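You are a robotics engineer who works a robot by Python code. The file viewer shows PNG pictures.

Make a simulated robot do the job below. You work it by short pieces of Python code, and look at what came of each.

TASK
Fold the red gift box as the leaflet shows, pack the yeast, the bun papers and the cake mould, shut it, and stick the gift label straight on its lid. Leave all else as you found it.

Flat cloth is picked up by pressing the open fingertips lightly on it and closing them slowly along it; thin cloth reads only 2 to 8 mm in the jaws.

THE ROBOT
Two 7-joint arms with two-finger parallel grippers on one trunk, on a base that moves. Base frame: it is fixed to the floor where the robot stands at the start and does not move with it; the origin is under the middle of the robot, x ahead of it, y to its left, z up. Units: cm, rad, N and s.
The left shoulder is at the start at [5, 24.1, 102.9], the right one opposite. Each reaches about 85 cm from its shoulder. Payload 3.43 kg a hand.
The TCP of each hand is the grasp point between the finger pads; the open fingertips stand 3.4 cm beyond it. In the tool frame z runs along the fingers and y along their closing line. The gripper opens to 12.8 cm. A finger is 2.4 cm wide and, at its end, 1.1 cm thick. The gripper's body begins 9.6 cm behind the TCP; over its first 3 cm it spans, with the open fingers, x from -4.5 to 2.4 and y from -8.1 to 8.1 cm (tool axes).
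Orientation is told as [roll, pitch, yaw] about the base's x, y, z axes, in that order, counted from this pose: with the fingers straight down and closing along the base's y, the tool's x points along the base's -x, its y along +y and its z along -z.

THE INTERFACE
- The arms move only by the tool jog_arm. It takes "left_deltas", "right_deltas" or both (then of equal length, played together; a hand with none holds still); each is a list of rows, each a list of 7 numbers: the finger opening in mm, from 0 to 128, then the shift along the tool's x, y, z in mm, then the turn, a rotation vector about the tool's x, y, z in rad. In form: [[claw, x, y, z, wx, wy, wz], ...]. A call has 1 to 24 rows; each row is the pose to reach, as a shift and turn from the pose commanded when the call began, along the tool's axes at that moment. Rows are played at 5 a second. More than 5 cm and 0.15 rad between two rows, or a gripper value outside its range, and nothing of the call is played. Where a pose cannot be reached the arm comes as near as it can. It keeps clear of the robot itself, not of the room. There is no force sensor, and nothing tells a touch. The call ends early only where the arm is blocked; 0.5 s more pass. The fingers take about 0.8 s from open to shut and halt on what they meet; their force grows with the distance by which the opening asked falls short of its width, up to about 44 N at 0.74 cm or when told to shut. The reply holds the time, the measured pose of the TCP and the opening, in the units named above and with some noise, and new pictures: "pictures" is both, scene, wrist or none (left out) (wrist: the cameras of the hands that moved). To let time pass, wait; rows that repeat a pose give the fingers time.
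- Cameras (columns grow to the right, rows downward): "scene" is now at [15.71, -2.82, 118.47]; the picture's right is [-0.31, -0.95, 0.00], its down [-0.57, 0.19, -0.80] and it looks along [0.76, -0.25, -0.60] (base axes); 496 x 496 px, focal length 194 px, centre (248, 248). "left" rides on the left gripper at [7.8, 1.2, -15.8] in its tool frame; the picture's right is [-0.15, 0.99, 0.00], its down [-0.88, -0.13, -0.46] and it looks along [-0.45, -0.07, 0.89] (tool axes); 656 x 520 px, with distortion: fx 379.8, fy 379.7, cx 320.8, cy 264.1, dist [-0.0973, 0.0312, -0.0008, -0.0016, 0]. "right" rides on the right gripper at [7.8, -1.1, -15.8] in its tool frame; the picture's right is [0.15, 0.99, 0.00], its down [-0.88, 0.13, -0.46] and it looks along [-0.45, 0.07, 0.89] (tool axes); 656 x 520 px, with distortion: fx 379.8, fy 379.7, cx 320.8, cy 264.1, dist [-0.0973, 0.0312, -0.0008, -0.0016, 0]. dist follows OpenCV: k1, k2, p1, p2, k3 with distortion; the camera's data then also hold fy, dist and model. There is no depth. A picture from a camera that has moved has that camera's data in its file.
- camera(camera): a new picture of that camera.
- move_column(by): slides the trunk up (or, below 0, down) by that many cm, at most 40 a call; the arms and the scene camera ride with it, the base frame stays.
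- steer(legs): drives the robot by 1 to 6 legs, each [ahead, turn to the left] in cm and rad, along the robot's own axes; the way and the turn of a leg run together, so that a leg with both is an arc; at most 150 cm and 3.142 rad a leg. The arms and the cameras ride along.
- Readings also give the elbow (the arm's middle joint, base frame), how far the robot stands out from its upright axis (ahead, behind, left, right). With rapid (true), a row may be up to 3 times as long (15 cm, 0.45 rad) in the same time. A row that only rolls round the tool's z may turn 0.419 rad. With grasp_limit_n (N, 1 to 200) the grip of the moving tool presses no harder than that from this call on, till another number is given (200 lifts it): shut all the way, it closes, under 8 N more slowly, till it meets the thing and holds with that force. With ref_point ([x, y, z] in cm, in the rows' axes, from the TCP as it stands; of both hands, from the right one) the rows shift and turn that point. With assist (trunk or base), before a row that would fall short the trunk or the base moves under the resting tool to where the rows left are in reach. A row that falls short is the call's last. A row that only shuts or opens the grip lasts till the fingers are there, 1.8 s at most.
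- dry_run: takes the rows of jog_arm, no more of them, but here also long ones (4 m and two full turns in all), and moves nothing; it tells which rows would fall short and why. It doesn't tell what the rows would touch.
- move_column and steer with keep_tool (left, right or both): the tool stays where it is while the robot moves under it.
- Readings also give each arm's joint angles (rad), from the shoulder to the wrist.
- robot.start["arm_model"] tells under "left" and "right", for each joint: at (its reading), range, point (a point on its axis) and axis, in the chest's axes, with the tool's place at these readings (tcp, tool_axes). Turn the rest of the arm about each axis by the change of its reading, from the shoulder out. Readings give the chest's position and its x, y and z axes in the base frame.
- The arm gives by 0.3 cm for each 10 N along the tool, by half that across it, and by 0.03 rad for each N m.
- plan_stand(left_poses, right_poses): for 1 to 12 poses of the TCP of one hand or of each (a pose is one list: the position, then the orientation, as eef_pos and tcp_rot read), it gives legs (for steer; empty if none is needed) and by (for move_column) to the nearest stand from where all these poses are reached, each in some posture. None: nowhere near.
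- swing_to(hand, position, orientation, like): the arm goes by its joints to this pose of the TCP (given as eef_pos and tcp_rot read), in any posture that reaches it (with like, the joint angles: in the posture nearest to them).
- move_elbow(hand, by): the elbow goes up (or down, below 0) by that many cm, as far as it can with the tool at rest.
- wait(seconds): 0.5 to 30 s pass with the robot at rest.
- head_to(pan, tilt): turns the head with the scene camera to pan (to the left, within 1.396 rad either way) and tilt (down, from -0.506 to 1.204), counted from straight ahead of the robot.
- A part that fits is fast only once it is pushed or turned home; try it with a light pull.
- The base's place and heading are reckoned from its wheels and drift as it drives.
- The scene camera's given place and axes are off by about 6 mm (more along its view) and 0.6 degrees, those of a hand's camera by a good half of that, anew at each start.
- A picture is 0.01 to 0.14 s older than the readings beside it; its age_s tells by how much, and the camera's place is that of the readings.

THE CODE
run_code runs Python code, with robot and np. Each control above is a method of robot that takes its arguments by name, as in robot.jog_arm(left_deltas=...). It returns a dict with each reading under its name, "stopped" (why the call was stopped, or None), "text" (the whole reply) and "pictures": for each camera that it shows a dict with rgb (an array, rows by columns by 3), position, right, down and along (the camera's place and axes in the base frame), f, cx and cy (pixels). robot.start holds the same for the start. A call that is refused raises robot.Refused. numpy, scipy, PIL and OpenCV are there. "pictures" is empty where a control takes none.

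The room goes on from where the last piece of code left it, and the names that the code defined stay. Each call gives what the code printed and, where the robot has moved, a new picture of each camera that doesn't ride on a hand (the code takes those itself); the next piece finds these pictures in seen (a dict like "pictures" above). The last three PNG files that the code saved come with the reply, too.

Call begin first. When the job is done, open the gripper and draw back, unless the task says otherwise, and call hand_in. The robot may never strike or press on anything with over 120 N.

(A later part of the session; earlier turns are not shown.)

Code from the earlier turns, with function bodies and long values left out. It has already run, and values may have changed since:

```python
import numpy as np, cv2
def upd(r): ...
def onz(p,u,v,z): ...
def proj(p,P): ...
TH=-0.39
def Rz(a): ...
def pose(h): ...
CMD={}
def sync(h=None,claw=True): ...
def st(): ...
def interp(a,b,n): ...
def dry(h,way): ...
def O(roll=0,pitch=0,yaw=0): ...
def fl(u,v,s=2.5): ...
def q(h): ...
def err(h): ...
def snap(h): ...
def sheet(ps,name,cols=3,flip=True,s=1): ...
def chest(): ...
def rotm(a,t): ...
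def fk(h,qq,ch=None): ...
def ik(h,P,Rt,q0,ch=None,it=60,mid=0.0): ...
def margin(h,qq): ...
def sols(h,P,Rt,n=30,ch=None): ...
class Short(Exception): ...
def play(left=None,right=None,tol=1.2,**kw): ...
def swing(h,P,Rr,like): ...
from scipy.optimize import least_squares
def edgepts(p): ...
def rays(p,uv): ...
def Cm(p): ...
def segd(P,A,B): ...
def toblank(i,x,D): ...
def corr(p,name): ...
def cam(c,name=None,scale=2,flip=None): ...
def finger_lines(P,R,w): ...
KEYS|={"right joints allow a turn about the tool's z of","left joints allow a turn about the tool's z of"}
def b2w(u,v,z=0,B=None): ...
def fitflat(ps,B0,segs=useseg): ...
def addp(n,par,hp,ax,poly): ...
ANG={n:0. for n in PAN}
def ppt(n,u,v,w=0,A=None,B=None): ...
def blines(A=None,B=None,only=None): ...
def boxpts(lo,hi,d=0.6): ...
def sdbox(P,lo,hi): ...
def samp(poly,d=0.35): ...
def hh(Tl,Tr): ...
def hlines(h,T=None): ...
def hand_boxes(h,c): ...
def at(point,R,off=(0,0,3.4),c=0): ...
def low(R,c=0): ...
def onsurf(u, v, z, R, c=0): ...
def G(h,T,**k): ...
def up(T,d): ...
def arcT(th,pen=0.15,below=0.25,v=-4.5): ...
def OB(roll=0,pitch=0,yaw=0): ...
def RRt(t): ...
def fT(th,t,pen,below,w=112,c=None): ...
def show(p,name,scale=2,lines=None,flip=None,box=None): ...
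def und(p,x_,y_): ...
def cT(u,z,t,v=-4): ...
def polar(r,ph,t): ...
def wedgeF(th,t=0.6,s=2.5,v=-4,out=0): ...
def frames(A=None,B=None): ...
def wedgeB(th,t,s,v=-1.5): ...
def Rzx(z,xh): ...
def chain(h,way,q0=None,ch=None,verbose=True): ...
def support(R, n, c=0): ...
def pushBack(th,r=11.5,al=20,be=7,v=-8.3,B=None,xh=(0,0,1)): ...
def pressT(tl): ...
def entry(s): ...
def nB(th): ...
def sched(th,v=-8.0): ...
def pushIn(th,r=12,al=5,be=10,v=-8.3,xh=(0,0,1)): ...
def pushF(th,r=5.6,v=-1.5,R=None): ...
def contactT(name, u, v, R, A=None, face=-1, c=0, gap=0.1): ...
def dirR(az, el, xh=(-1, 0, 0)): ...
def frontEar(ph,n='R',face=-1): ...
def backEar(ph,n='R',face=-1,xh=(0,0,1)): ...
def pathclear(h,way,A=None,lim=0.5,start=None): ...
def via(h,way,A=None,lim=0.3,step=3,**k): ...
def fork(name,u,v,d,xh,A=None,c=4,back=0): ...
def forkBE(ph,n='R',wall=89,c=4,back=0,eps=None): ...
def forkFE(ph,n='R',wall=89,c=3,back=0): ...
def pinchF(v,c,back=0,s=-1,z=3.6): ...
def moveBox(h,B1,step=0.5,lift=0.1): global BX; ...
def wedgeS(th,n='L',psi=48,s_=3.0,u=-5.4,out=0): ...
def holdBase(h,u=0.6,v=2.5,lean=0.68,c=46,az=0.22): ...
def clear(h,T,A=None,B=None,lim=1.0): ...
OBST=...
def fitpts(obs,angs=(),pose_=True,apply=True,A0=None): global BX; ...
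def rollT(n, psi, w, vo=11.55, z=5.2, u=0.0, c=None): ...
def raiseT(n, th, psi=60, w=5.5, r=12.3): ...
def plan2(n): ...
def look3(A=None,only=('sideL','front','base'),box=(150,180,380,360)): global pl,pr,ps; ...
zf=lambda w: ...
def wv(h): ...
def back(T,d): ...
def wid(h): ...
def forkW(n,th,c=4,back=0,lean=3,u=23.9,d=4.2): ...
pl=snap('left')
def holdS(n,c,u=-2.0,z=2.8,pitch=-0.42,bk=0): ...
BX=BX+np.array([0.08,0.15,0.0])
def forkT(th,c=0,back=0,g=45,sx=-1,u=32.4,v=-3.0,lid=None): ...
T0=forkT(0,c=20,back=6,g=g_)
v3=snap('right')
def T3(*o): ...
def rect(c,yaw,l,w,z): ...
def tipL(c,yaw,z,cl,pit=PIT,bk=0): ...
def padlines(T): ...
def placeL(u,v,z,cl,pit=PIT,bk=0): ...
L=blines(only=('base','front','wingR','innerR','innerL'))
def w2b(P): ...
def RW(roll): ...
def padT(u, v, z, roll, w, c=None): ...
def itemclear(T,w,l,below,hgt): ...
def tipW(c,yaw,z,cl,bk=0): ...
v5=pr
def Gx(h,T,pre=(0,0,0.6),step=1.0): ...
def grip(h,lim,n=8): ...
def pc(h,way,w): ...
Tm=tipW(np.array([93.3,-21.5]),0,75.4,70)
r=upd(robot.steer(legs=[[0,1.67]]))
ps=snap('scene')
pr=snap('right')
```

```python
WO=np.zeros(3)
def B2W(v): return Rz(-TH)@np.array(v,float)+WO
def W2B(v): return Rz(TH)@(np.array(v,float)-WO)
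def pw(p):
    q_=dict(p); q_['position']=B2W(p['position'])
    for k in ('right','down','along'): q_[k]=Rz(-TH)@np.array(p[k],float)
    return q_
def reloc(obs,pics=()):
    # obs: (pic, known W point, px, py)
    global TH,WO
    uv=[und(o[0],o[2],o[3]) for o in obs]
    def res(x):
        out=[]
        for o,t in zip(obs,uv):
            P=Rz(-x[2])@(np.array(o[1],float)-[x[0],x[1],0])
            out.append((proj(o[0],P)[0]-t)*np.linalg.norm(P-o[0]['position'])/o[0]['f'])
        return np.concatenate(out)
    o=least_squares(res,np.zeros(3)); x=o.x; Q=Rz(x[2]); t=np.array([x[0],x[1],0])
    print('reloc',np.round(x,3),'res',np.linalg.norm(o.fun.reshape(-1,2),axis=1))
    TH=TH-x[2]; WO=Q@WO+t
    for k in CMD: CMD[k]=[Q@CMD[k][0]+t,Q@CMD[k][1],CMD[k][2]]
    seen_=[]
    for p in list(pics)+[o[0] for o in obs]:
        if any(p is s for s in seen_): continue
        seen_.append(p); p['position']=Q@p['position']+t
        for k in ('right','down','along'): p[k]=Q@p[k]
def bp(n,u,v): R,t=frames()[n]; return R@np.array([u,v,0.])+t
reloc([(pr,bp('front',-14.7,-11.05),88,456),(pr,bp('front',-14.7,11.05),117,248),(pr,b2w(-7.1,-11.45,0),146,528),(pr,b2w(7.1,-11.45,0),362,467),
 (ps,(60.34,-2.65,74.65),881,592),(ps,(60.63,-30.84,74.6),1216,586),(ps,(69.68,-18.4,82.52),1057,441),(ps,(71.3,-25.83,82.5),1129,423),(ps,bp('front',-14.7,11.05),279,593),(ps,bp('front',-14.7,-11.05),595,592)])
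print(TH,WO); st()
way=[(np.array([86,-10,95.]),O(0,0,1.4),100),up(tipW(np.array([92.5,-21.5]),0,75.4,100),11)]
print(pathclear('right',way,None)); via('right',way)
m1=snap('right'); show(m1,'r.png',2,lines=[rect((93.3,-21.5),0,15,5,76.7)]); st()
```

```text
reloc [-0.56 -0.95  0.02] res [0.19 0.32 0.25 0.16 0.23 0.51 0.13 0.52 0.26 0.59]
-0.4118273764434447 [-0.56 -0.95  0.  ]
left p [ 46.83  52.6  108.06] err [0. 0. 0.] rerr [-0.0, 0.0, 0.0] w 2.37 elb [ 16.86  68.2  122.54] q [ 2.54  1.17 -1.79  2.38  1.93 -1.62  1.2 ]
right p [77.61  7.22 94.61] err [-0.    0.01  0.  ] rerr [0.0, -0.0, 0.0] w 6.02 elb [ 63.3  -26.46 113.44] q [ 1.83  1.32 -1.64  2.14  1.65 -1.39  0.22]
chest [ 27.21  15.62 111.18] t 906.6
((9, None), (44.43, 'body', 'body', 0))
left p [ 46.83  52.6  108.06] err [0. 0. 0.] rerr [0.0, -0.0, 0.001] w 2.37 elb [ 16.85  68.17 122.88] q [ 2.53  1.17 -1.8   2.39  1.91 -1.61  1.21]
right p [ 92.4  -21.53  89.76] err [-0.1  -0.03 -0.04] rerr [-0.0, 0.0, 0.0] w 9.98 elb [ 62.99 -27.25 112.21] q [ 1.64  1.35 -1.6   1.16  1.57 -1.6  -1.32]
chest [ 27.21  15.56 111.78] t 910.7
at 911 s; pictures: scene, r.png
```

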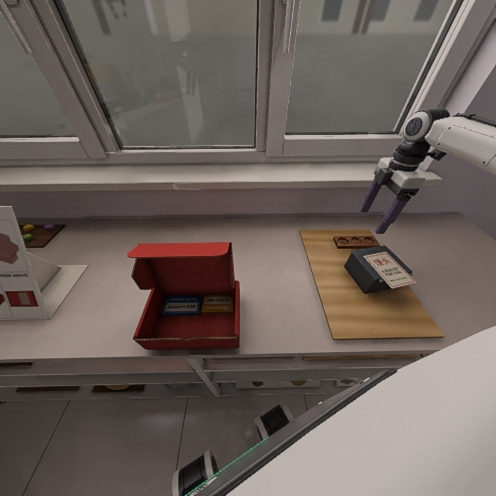

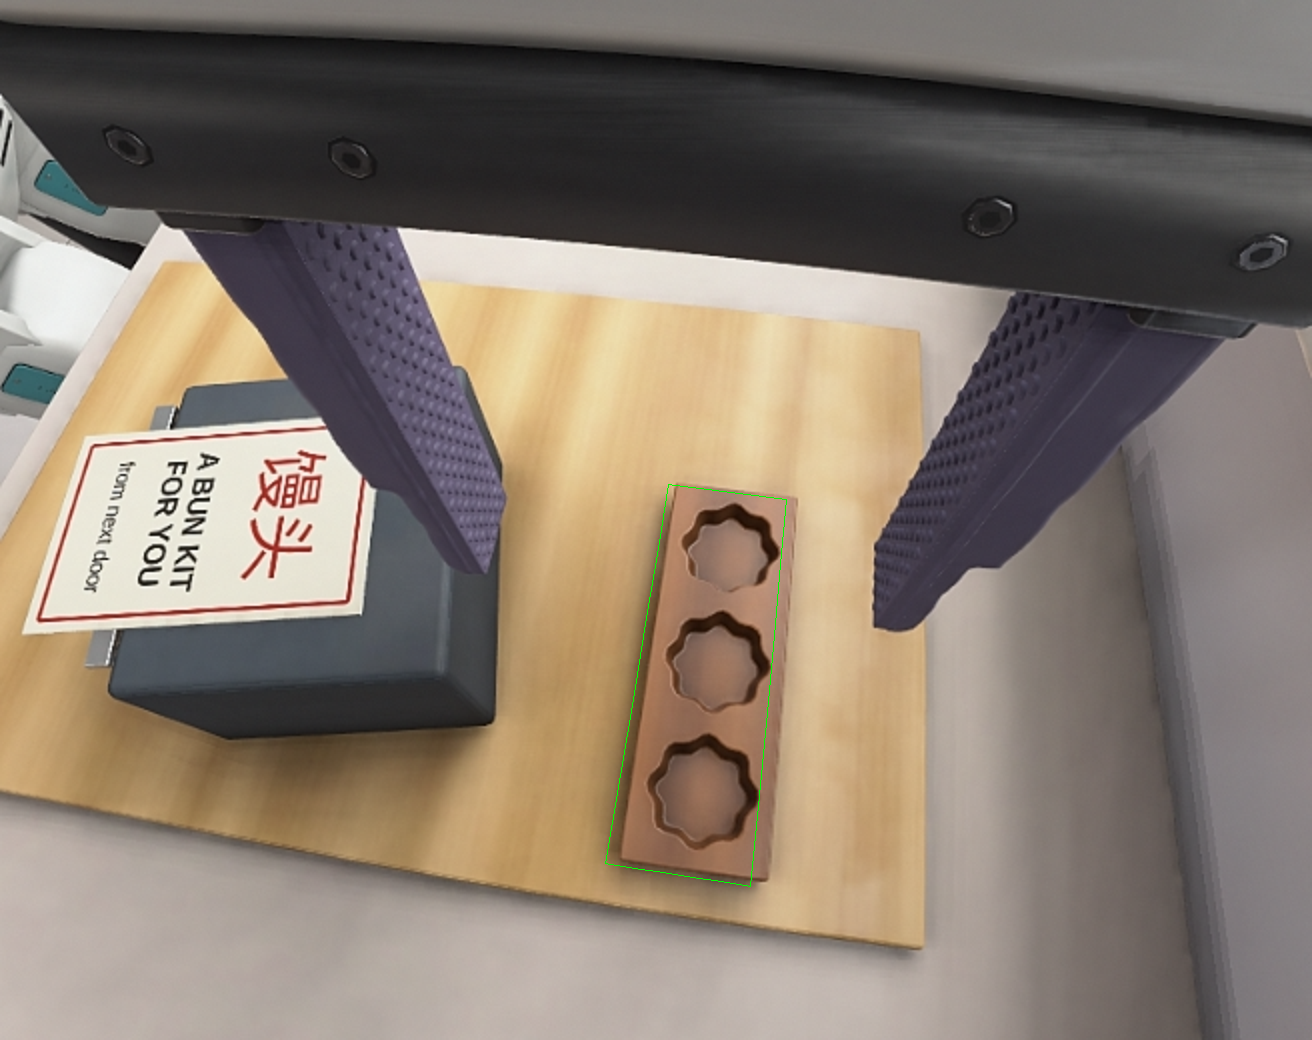

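```python
reloc([(pr,bp('front',-14.7,-11.05),88,456),(pr,bp('front',-14.7,11.05),117,248),(pr,b2w(-7.1,-11.45,0),146,528),(pr,b2w(7.1,-11.45,0),362,467),
 (m1,(60.34,-2.65,74.65),161,263),(m1,(69.68,-18.4,82.52),85,436),(m1,(71.3,-25.83,82.5),23,633)],[ps])
for k,o in {'mould BL':[(v3,653,347),(m1,797,497)],'mould BR':[(v3,885,372),(m1,768,879)],'mould FR':[(v3,889,425),(m1,620,857)],'mould FL':[(v3,642,394),(m1,675,484)],'label BR':[(v3,810,442),(m1,361,614)],'board BL':[(v3,513,302),(m1,920,331)],'board BR':[(v3,897,340),(m1,923,946)]}.items(): print(k,T3(*o))
```

```text
reloc [ 0.11 -0.45  0.01] res [0.24 0.24 0.13 0.11 0.62 0.15 0.24]
mould BL (array([ 96.45, -13.84,  76.4 ]), array([0.16, 0.16]))
mould BR (array([ 96.64, -28.88,  76.3 ]), array([0.2, 0.2]))
mould FR (array([ 91.47, -28.88,  76.34]), array([0.16, 0.16]))
mould FL (array([ 91.27, -14.04,  76.69]), array([0.07, 0.07]))
label BR (array([ 82.55, -23.32,  82.48]), array([0.1, 0.1]))
board BL (array([102.15,  -2.55,  74.92]), array([0.22, 0.22]))
board BR (array([102.48, -30.35,  74.81]), array([0.25, 0.25]))
at 911 s; pictures: none, as the robot has not moved
```

```python
cs=np.array([onz(m1,*und(m1,*xy),76.45) for xy in [(797,497),(768,879),(620,857),(675,484)]]); print(np.round(cs,2))
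d=(cs[0]-cs[1]+cs[3]-cs[2])/2
MO=dict(c=cs.mean(0)[:2],yaw=np.arctan2(-d[0],d[1]),l=np.linalg.norm(d),w=np.linalg.norm((cs[0]-cs[3]+cs[1]-cs[2])/2)); print(MO)
Tg=tipW(MO['c'],MO['yaw'],75.3,68)
print(clear('right',Tg,lim=3))
G('right',up(Tg,3.0),step=2)
m2=snap('right'); show(m2,'r.png',2,lines=[rect(MO['c'],MO['yaw'],MO['l'],MO['w'],76.45)]+padlines(Tg)); st()
```

```text
[[ 96.49 -13.69  76.45]
 [ 96.68 -28.68  76.45]
 [ 91.52 -28.74  76.45]
 [ 91.26 -13.83  76.45]]
{'c': array([ 93.99, -21.24]), 'yaw': np.float64(0.014969718961062584), 'l': np.float64(14.95055461389617), 'w': np.float64(5.19344693190751)}
{'table': ('f+', 1.3), 'mould': ('f-', -1.47), 'board': ('f+', 0.55), 'disp': ('F+', 1.47)}
left p [ 46.68  52.38 108.06] err [0. 0. 0.] rerr [0.001, 0.0, 0.001] w 2.37 elb [ 16.53  67.98 122.52] q [ 2.53  1.17 -1.8   2.39  1.91 -1.61  1.21]
right p [ 94.07 -20.97  81.67] err [ 0.09  0.26 -0.03] rerr [-0.0, 0.003, -0.003] w 6.78 elb [ 64.46 -25.82 110.23] q [ 1.45  1.27 -1.63  1.04  1.63 -1.4  -1.36]
chest [ 27.24  15.24 111.78] t 912.7
at 913 s; pictures: scene, r.png
```

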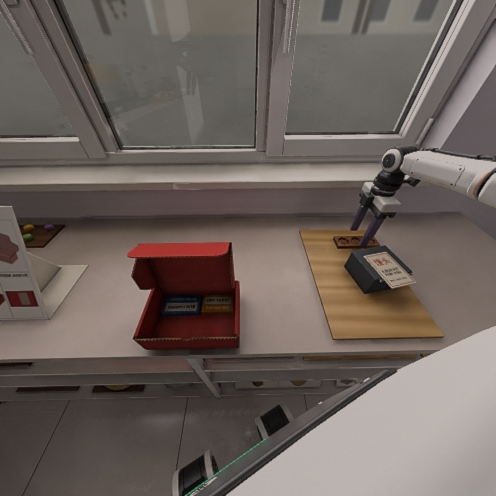

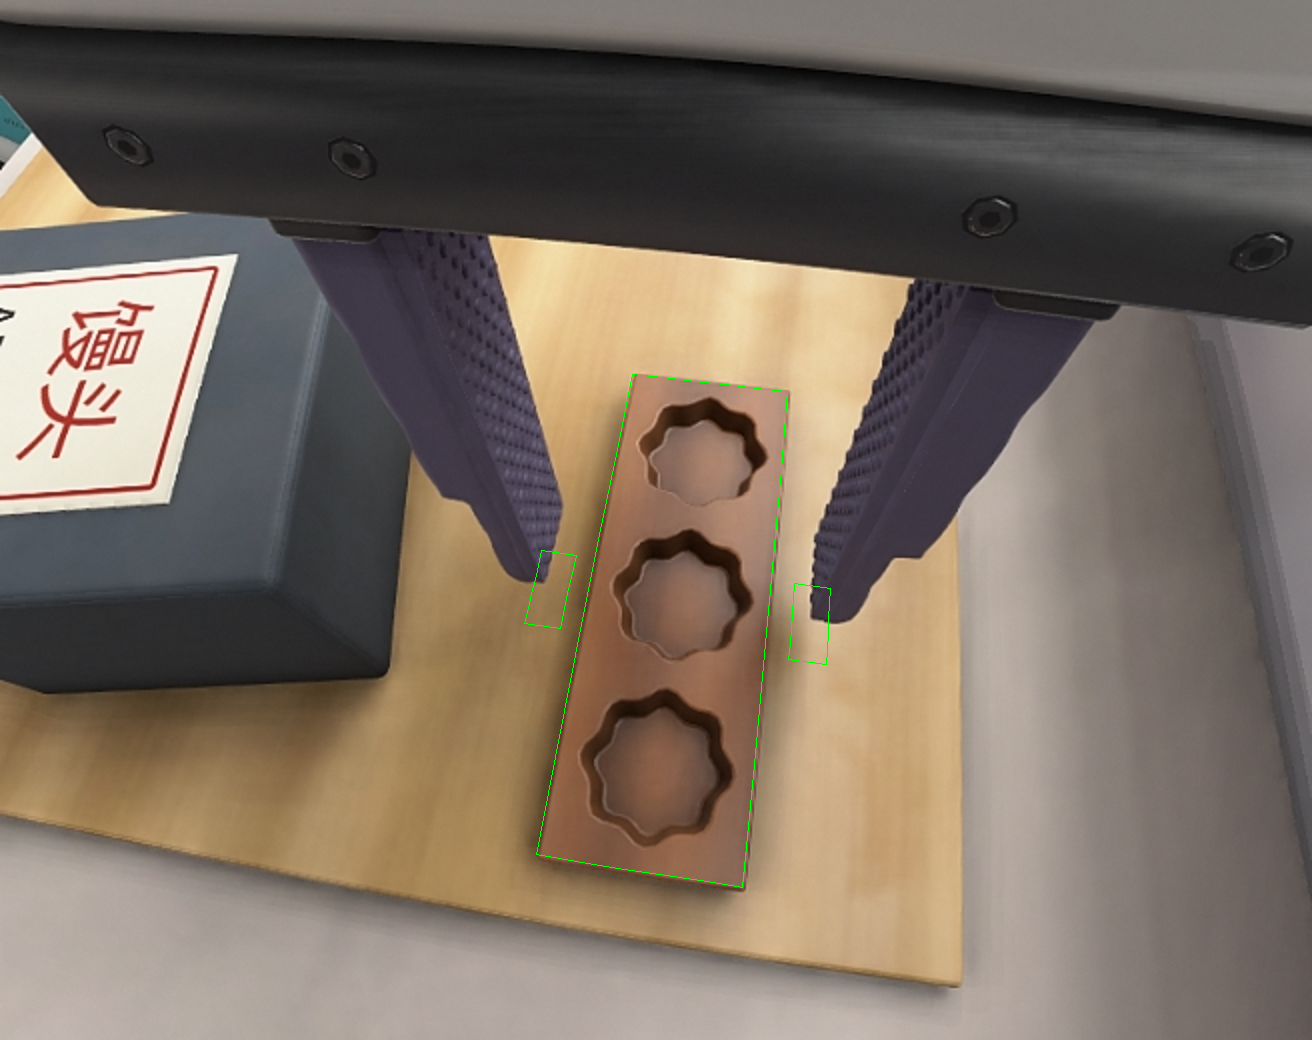

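```python
OBST[:]=[o for o in OBST if o[0]!='mould']
Tg=tipW(MO['c'],MO['yaw'],75.42,68)
print(Gx('right',Tg)); print(grip('right',18)); zpick=pose('right')[0][2]-3.4; print(zpick)
G('right',up(CMD['right'],2),step=0.7)
G('right',up(CMD['right'],(0,1,10)),step=2)
pr=snap('right'); show(pr,'r.png',1.2); st()
V=0
plan=[(-8,11,22),(-5.3,9.9,22),(-4.3,8.4,20),(-3.9,5.5,17),(-4.0,3.0,11),(-4.3,1.6,8),(-4.3,0.95,8)]
for u,z,r in plan:
    T=padT(u,V,z,r,5.15); print(u,z,r,clear('right',T,lim=1.3),itemclear(T,5.15,15,0.75,1.75))
```

```text
[-0.02  0.02  0.02]
5.13
75.43999999999998
left p [ 46.69  52.37 108.06] err [ 0.   -0.01  0.  ] rerr [0.001, 0.0, 0.001] w 2.37 elb [ 16.53  67.98 122.52] q [ 2.53  1.17 -1.8   2.39  1.91 -1.61  1.21]
right p [ 93.91 -20.41  90.6 ] err [-0.11 -0.12 -0.16] rerr [-0.0, 0.003, -0.003] w 5.13 elb [ 64.53 -26.05 112.31] q [ 1.59  1.29 -1.51  1.09  1.54 -1.65 -1.33]
chest [ 27.25  15.23 111.78] t 919.7
-8 11 22 {} {}
-5.3 9.9 22 {} {}
-4.3 8.4 20 {} {}
-3.9 5.5 17 {} {}
-4.0 3.0 11 {'front': ('F+', 0.73)} {}
-4.3 1.6 8 {'base': ('f+', 1.25), 'front': ('F+', 0.51)} {'base': 0.66}
-4.3 0.95 8 {'base': ('f+', 0.6), 'front': ('F+', 0.42), 'table': ('f+', 0.8)} {'base': 0.05}
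at 920 s; pictures: scene, r.png
```

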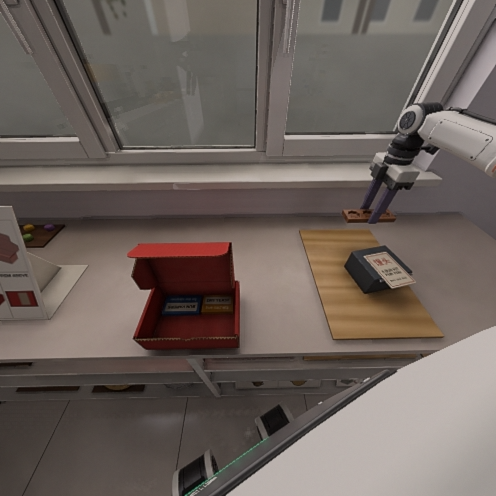

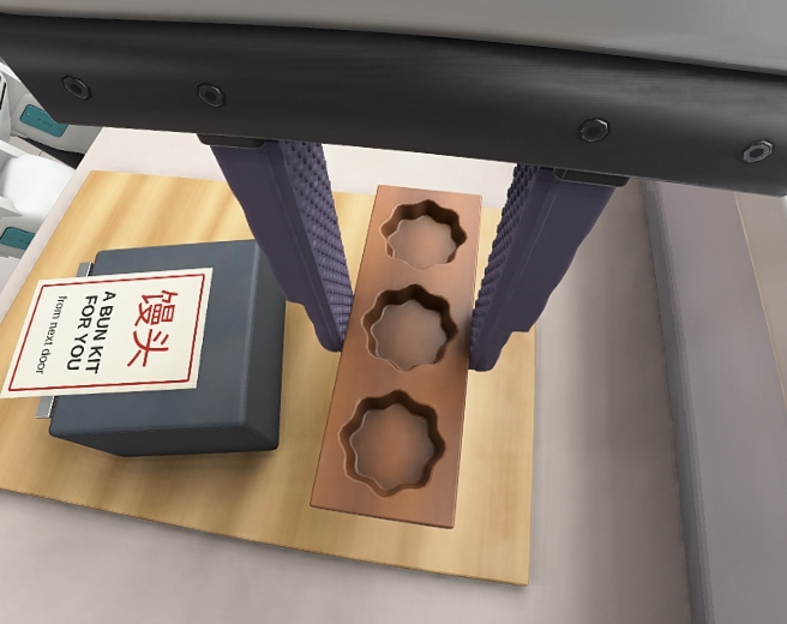

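```python
R0=CMD['right'][1]
way=[(np.array([88,-8,92.]),R0,0),(np.array([68,0,91.]),RW(12),0),padT(-8,-20,12,20,5.15,0),padT(-8,V,11,22,5.15,0)]
print(pc('right',way,52))
via('right',way,step=2.5)
G('right',padT(-5.3,V,9.9,22,5.15,0),step=1.2)
pr=snap('right'); show(pr,'r.png',2,lines=blines(only=('base','front','innerL','innerR','lid'))); st()
```

```text
((9, None), (5.45, 'body', 'wrist', 3))
DRY right hand would fall short: row 13, 14, 15, 16, 17, 18, 19, 20, 21, 22, 23 (row 13: joint 4 at its end (1 is at the shoulder); short by 1.3 cm and 0.087 rad; another posture of the arm reaches the last pose; with assist the robot looks for a place from which the rows are in reach)
Traceback (most recent call last):
  File "code174", line 4, in <module>
    via('right',way,step=2.5)
    ~~~^^^^^^^^^^^^^^^^^^^^^^
  File "code82", line 20, in via
    if 'every row' not in t: print('DRY',t); raise Short()
                                             ^^^^^^^^^^^^^
Short
at 920 s; pictures: scene
```

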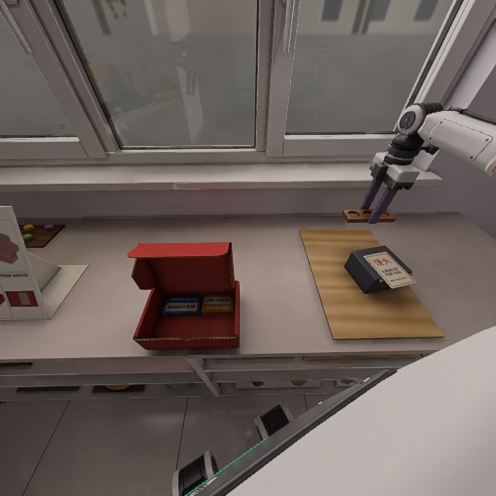

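```python
G('left',up(CMD['left'],(0,7,0)))
way=[(np.array([88,-8,92.]),R0,0),(np.array([72,5,91.]),RW(0),0),(np.array([63.5,12,90.]),RW(3),0),padT(-8,-9,11.5,14,5.15,0),padT(-8,V,11,22,5.15,0)]
print(pc('right',way,52))
via('right',way,step=2.5)
G('right',padT(-5.3,V,9.9,22,5.15,0),step=1.2)
pr=snap('right'); show(pr,'r.png',2,lines=blines(only=('base','front','innerL','innerR','lid'))); st()
```

```text
((9, None), (12.16, 'body', 'wrist', 4))
left p [ 46.73  59.17 108.3 ] err [ 0.05 -0.21  0.24] rerr [-0.578, -0.284, 1.448] w 2.37 elb [ 13.66  68.47 118.5 ] q [ 2.48  1.33 -1.81  2.27  1.81 -1.68  0.94]
right p [59.16 34.77 87.09] err [-0.09  0.15  0.05] rerr [-0.592, -0.005, 1.469] w 5.13 elb [ 69.03  11.26 110.07] q [ 1.52 -0.   -1.63  1.86  1.22 -1.79 -0.87]
chest [ 27.24  15.24 111.78] t 932.1
at 932 s; pictures: scene, r.png
```

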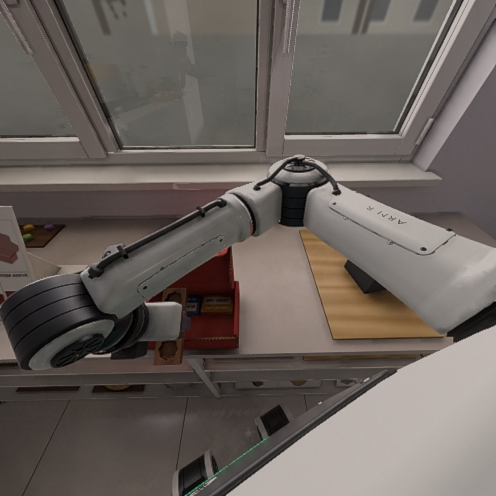

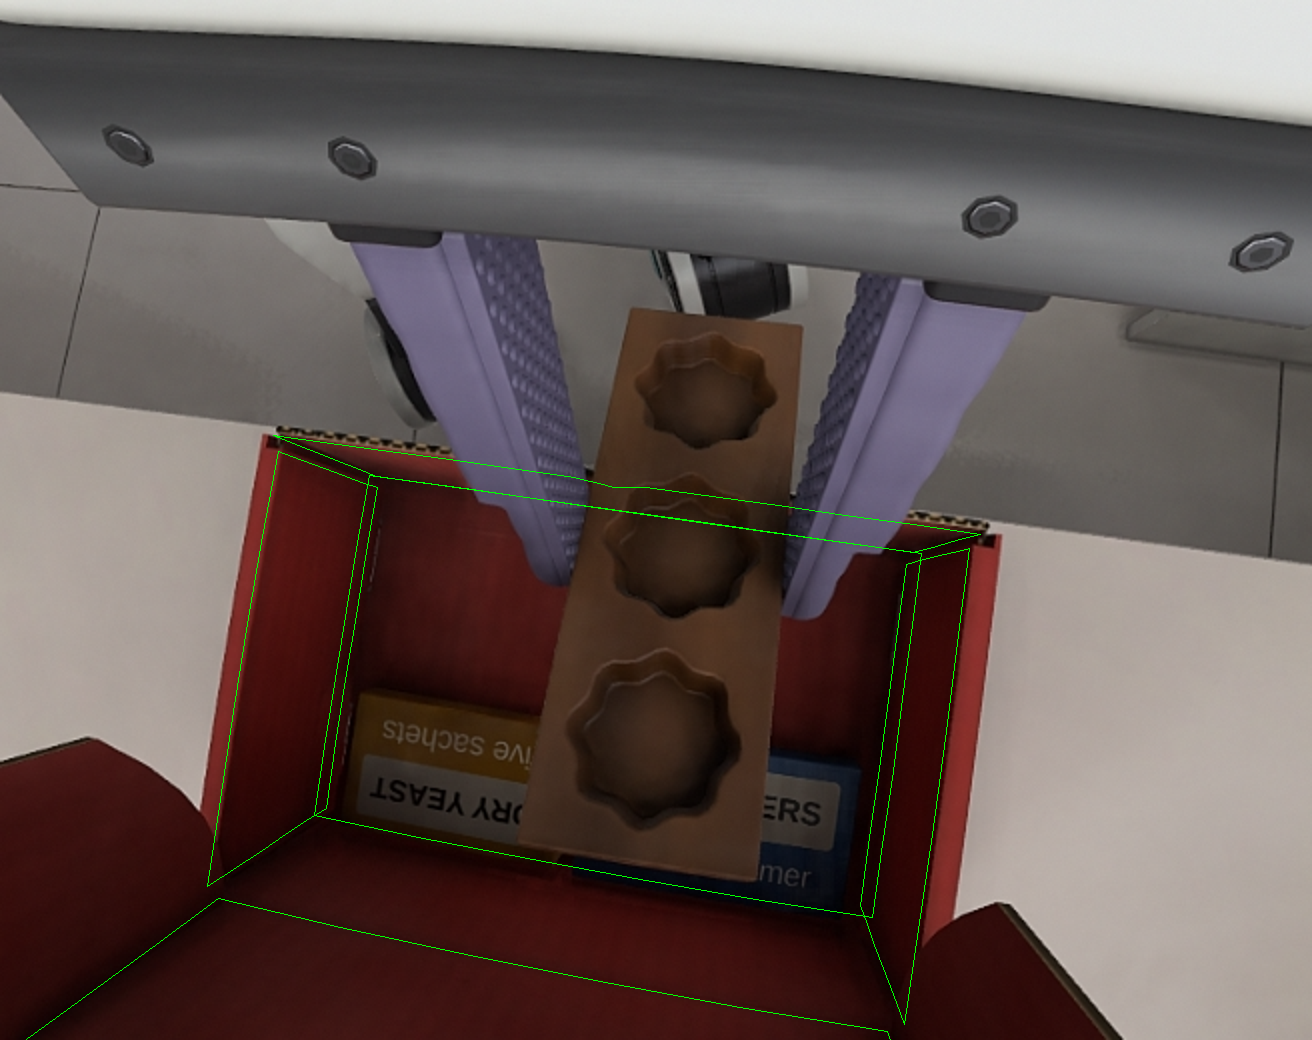

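```python
Rbad=R0; badway=way
R0=np.diag([-1.,1,-1])
st()
print(np.round(CMD['right'][1],2))
# replay the executed path against the model
cur=(np.array([93.9,-20.4,90.7]),Rbad,0); worst={}
for w_ in badway+[tuple(CMD['right'])]:
    for T in interp(cur,w_,12):
        T=(T[0],T[1],52)
        for k,v in clear('right',T,lim=2).items(): worst[k]=min(worst.get(k,9),v[1])
        for k,v in itemclear(T,5.15,15,0.75,1.75).items(): worst['item-'+k]=min(worst.get('item-'+k,9),v)
    cur=w_
print(worst)
ps=snap('scene'); pr=snap('right'); show(pr,'r.png',1.5,lines=blines(only=('wingL','wingR','lid','front')))
```

```text
left p [ 46.73  59.17 108.3 ] err [ 0.05 -0.21  0.24] rerr [-0.002, 0.0, -0.002] w 2.37 elb [ 13.66  68.47 118.5 ] q [ 2.48  1.33 -1.81  2.27  1.81 -1.68  0.94]
right p [59.16 34.77 87.09] err [-0.09  0.15  0.05] rerr [0.002, 0.001, -0.001] w 5.13 elb [ 69.03  11.26 110.07] q [ 1.52 -0.   -1.63  1.86  1.22 -1.79 -0.87]
chest [ 27.24  15.24 111.78] t 932.1
[[ 0.93  0.02  0.37]
 [ 0.02 -1.    0.  ]
 [ 0.37  0.01 -0.93]]
{'item-wingR': -0.05, 'front': 1.83, 'item-front': 0.41}
at 933 s; pictures: scene, r.png
```

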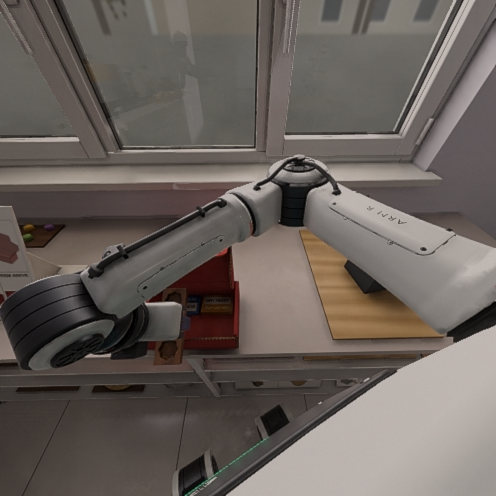

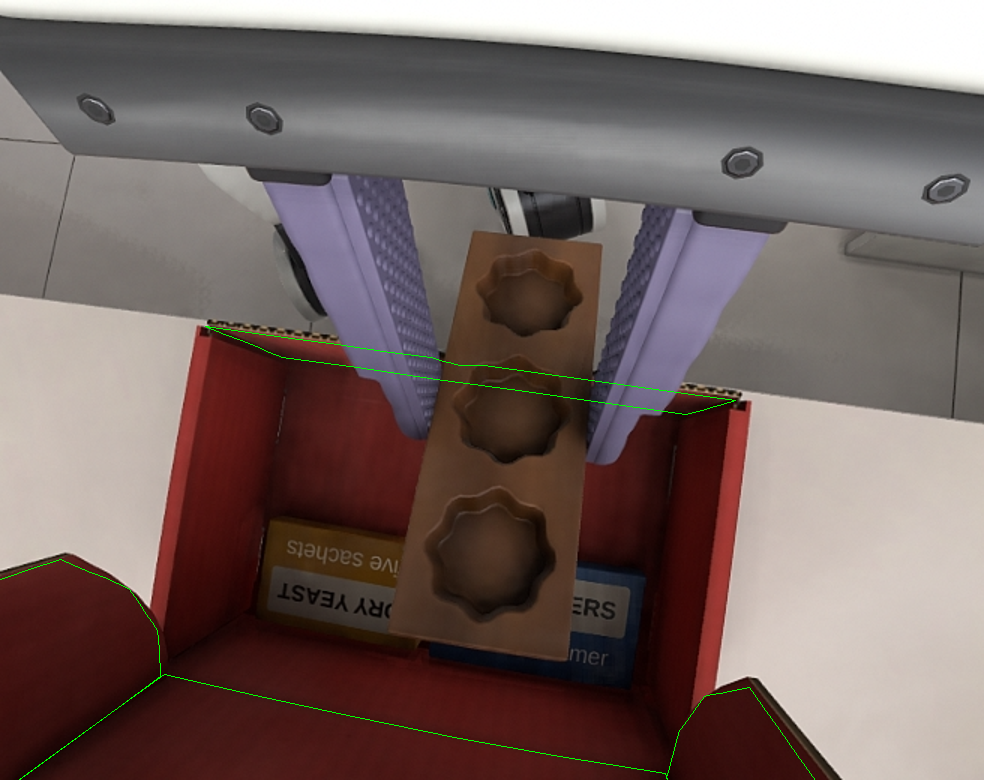

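```python
Ta=up(CMD['right'],(-2,-1.5,3)); Tb=padT(-10,V,12.5,22,5.15,0)
way=[Ta,Tb,padT(-5.3,V,9.9,22,5.15,0)]
cur=tuple(CMD['right']); worst={}
for w_ in way:
    for T in interp(cur,w_,12):
        T=(T[0],T[1],52)
        for k,v in clear('right',T,lim=2).items(): worst[k]=min(worst.get(k,9),v[1])
        for k,v in itemclear(T,5.15,15,0.75,1.75).items(): worst['item-'+k]=min(worst.get('item-'+k,9),v)
    cur=w_
print(worst)
if not worst or min(worst.values())>0.35:
    via('right',way,step=2)
    G('right',padT(-4.3,V,8.4,20,5.15,0),step=1); G('right',padT(-3.9,V,5.5,17,5.15,0),step=1)
    pr=snap('right'); show(pr,'r.png',2,lines=blines(only=('base','front','innerL','innerR','lid'))); st()
```

```text
{'item-front': 0.71, 'front': 1.97}
left p [ 46.73  59.17 108.3 ] err [ 0.05 -0.21  0.24] rerr [-0.0, 0.0, 0.0] w 2.37 elb [ 13.8   68.47 118.48] q [ 2.48  1.33 -1.81  2.27  1.81 -1.69  0.94]
right p [63.46 31.98 83.62] err [ 0.01 -0.1   0.12] rerr [-0.001, -0.0, 0.002] w 5.13 elb [ 71.52   6.78 112.65] q [ 1.63  0.16 -1.8   1.88  1.31 -1.52  0.62]
chest [ 27.31  15.39 111.47] t 941.3
at 941 s; pictures: scene, r.png
```

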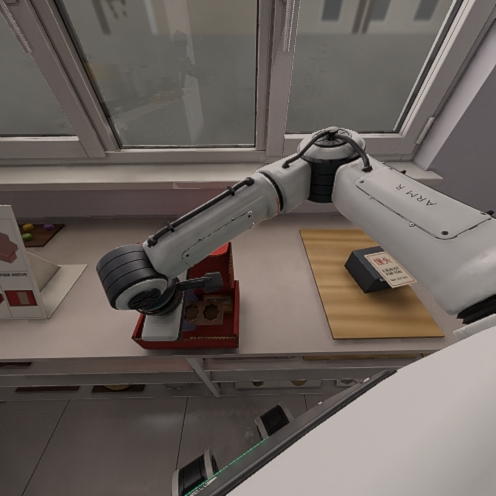

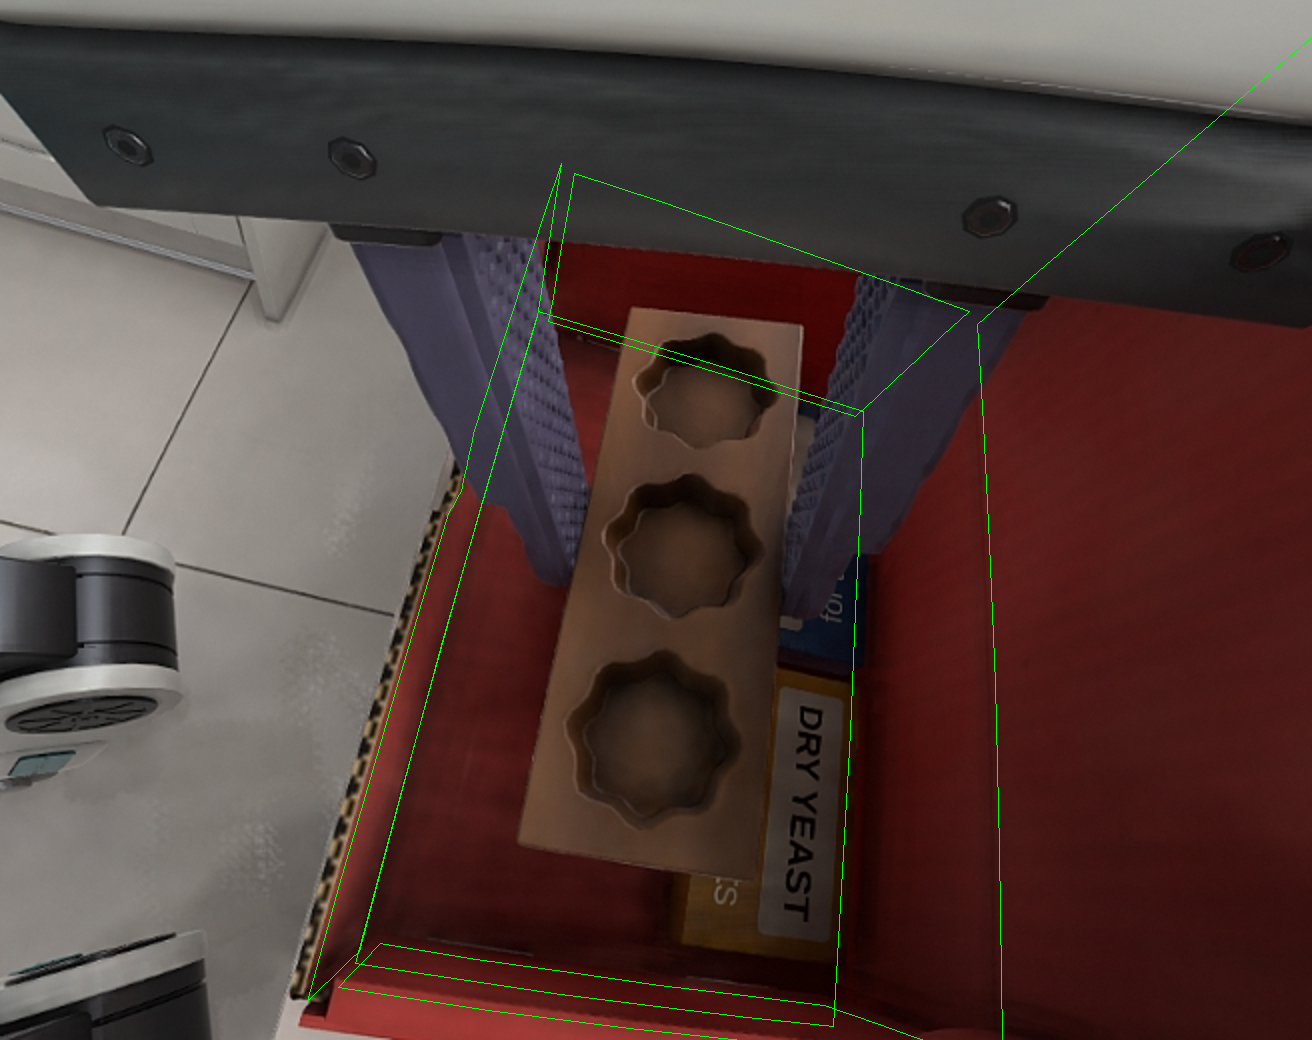

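```python
print(w2b(onz(pr,*und(pr,686,944),75.7)),w2b(onz(pr,*und(pr,296,996),81.7)),w2b(onz(pr,*und(pr,456,475),81.7)),w2b(onz(pr,*und(pr,845,962),75.7)),w2b(onz(pr,*und(pr,430,940),74.2)),w2b(onz(pr,*und(pr,532,955),74.2)))
BX=BX+[-0.2,0,0]
G('right',padT(-4.0,V,3.0,11,5.15,0),step=0.8,rstep=0.05)
print(Gx('right',padT(-4.3,V,0.95,8,5.15,0),pre=(0,0,0.9),step=0.6))
pr=snap('right'); show(pr,'r.png',1.5,lines=blines(only=('base','front'))); st()
```

```text
[ 1.57 -9.52  1.7 ] [ -7.59 -11.     7.7 ] [-7.47 -0.13  7.7 ] [ 6.52 -9.44  1.7 ] [ -5.28 -10.51   0.2 ] [ -2.41 -10.48   0.2 ]
[-0.02 -0.08  0.08]
left p [ 46.73  59.17 108.3 ] err [ 0.05 -0.21  0.24] rerr [-0.0, 0.0, 0.0] w 2.37 elb [ 13.8   68.47 118.48] q [ 2.48  1.33 -1.81  2.27  1.81 -1.69  0.94]
right p [63.43 32.01 78.73] err [ 0.05 -0.05  0.23] rerr [0.0, -0.002, 0.001] w 5.13 elb [ 71.69   5.3  109.16] q [ 1.51  0.2  -1.81  1.78  1.33 -1.41  0.5 ]
chest [ 27.31  15.39 111.47] t 945.1
at 945 s; pictures: scene, r.png
```

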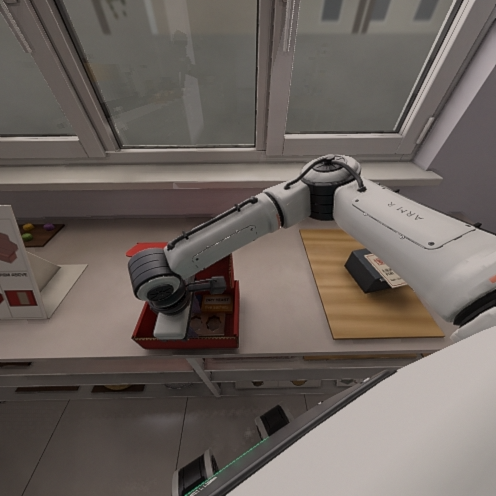

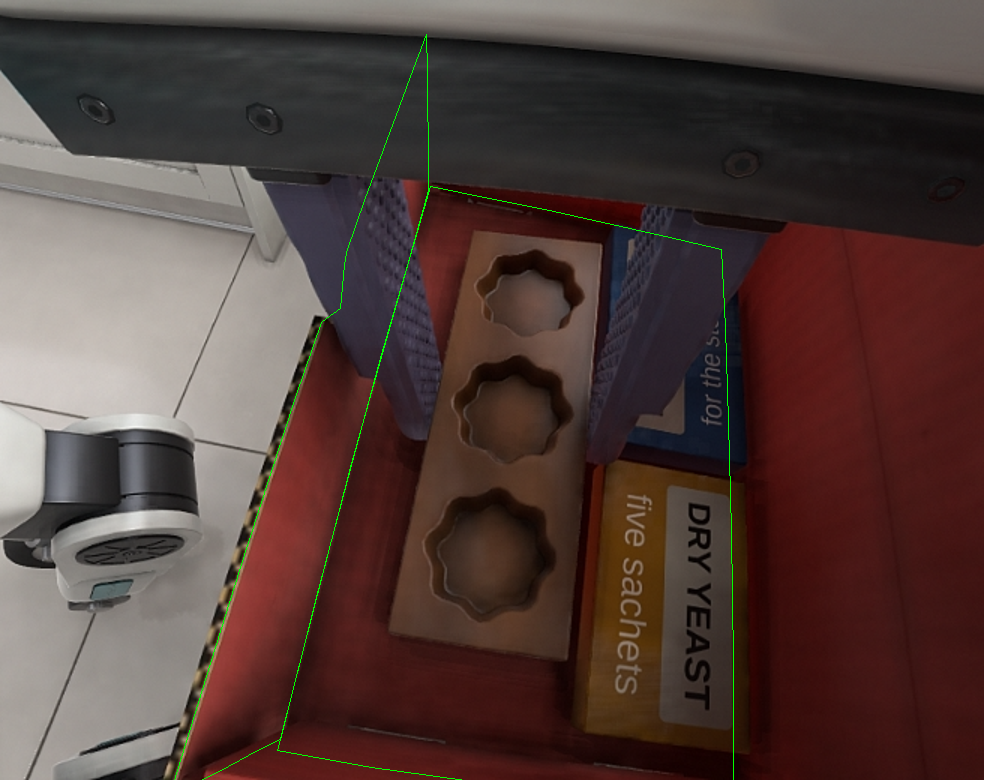

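```python
P,R,c=CMD['right']
play(right=[(P+[0.08,0,0],R,57)]*4)
G('right',up(padT(-4.3,V,3.0,9,5.7),0),step=0.7,rstep=0.05)
G('right',padT(-3.9,V,5.5,17,5.7),step=1); G('right',padT(-4.3,V,8.4,20,5.7),step=1); G('right',padT(-7,V,11,22,8),step=1.5)
pr=snap('right'); show(pr,'r.png',2); st()
```

```text
left p [ 46.73  59.17 108.3 ] err [ 0.05 -0.21  0.24] rerr [0.001, 0.0, 0.001] w 2.37 elb [ 13.67  68.61 118.66] q [ 2.48  1.33 -1.81  2.27  1.81 -1.69  0.94]
right p [61.11 31.97 89.43] err [ 0.   -0.1  -0.22] rerr [0.003, -0.001, 0.001] w 8.02 elb [ 70.18   8.25 116.41] q [ 1.74  0.09 -1.72  1.96  1.4  -1.64  0.73]
chest [ 27.22  15.24 111.47] t 951.5
at 951 s; pictures: scene, r.png
```

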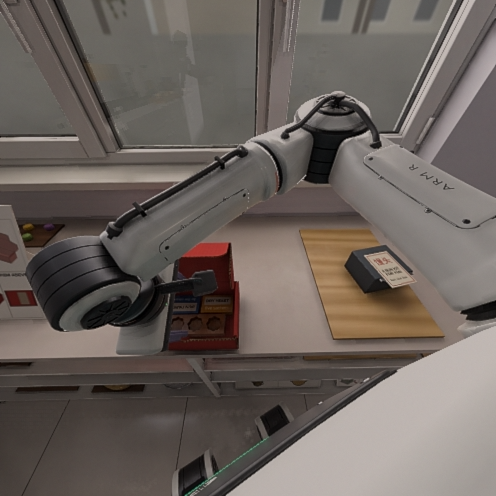

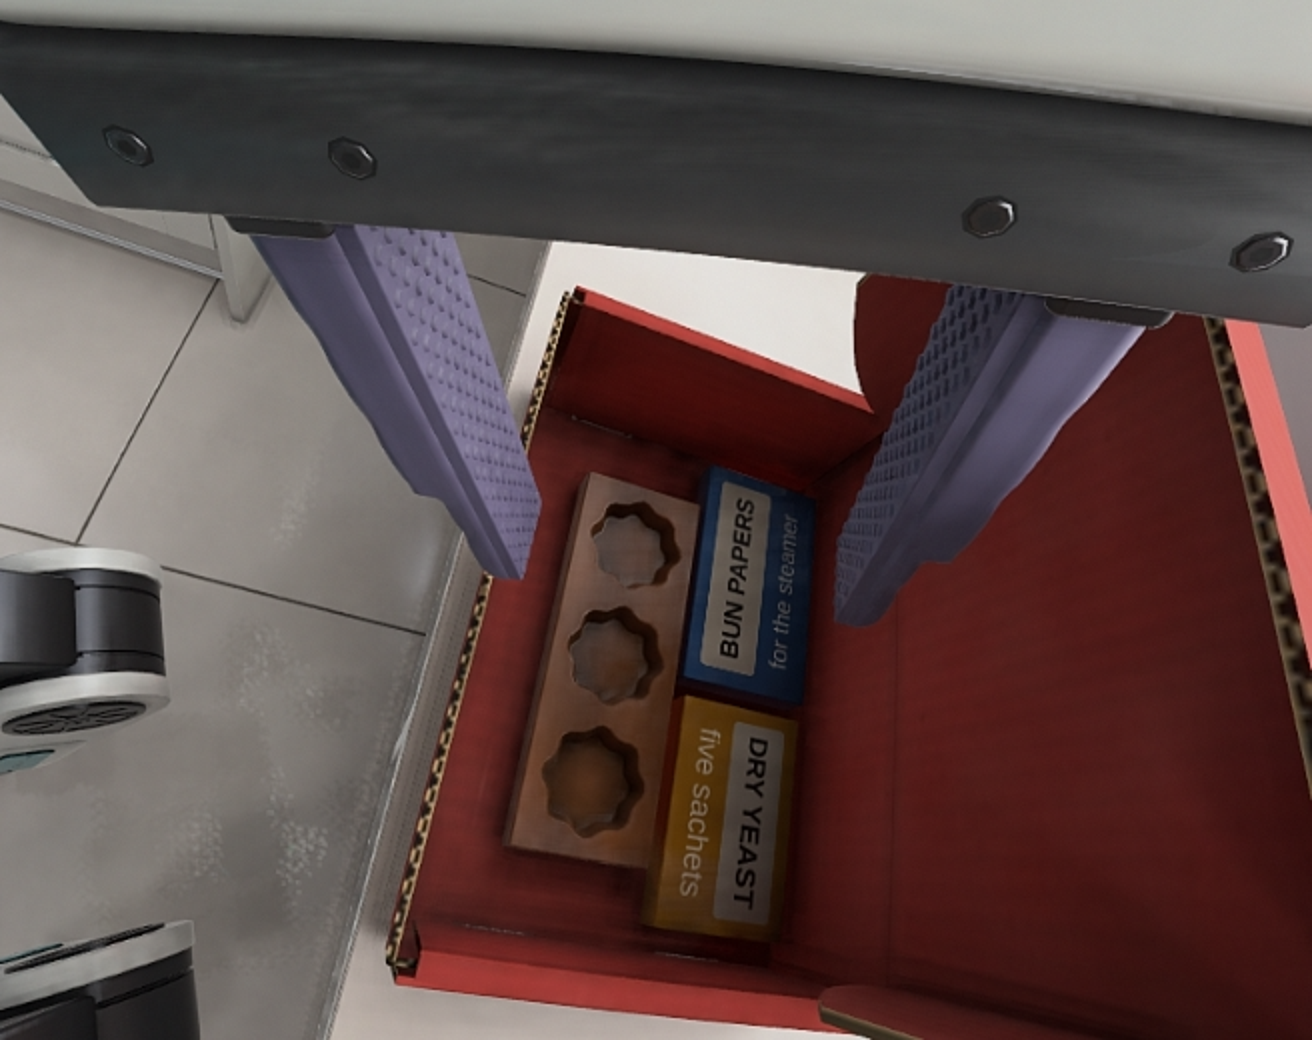

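```python
PL=0.36
def tuckT(al,ta,c=50,gap=0.0,dn=5.9,pit=PL,v=0.0):
    # both fingertips on the tuck's outer face, rolling from the near corner to the far corner
    R=OB(0,-pit,0); F=frames({'lid':al,'tuck':ta})['tuck']
    tilt=np.radians(al+ta+ANG['back']-180)
    near=tilt<pit; d=dn if near else dn-2.4
    P=F[0]@np.array([28.9+d,v,-0.1-gap])+F[1]
    return at(P,R,(1.2 if near else -1.2,0,3.4),c)
way=[padT(-8,-10,12,14,8),(np.array([64,11,92.]),RW(3),80),(np.array([73,8,93.]),OB(0,0,0.6),80)]
print(pathclear('right',way,None)); via('right',way)
T0=tuckT(ANG['lid'],ANG['tuck'],gap=2.5); print(T0[0])
way=[up(T0,(-5,12,5)),up(T0,(-2,0,2)),T0]
print(pathclear('left',way,None)); via('left',way)
pl=snap('left'); ps=snap('scene')
L=blines(only=('front','lid','tuck','wingL','wingR','sideL','sideR'))
show(pl,'l.png',2,lines=L); show(ps,'s.png',4,box=(90,190,320,380),lines=L); st()
```

```text
((-0.21, 'wingR', 'f-', 1), (16.25, 'body', 'wrist', 0))
NOT CLEAR ((-0.21, 'wingR', 'f-', 1), (16.25, 'body', 'wrist', 0))
Traceback (most recent call last):
  File "code180", line 10, in <module>
    print(pathclear('right',way,None)); via('right',way)
                                        ~~~^^^^^^^^^^^^^
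  File "code82", line 15, in via
    if pc[0][0]<lim or pc[1][0]<1.5: print('NOT CLEAR',pc); raise Short()
                                                            ^^^^^^^^^^^^^
Short
at 951 s; pictures: none, as the robot has not moved
```

```python
way=[padT(-7.5,0,11.5,20,3),padT(-7.5,-10,12,12,3),(np.array([62,12,91.]),RW(3),30),(np.array([73,8,93.]),OB(0,0,0.6),80)]
print(pathclear('right',way,None)); via('right',way)
T0=tuckT(ANG['lid'],ANG['tuck'],gap=2.5); print(T0[0])
way=[up(T0,(-5,12,5)),up(T0,(-2,0,2)),T0]
print(pathclear('left',way,None)); via('left',way)
pl=snap('left'); ps=snap('scene')
L=blines(only=('front','lid','tuck','wingL','wingR','sideL','sideR'))
show(pl,'l.png',2,lines=L); show(ps,'s.png',4,box=(90,190,320,380),lines=L); st()
```

```text
((9, None), (14.6, 'body', 'wrist', 0))
[ 69.17  32.13 104.04]
((9, None), (12.26, 'body', 'wrist', 2))
left p [ 69.14  31.96 104.1 ] err [-0.03 -0.17  0.06] rerr [-0.003, 0.002, 0.003] w 4.98 elb [ 42.09  55.01 128.65] q [ 2.15  0.24 -1.77  1.73  1.82 -1.25  1.03]
right p [72.92  7.97 93.16] err [-0.08 -0.03  0.16] rerr [-0.0, -0.001, -0.0] w 8.05 elb [ 67.61 -21.57 114.07] q [ 1.7   1.1  -1.56  2.12  1.68 -1.64  0.86]
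chest [ 27.26  15.31 112.35] t 963.1
at 963 s; pictures: scene, l.png, s.png
```

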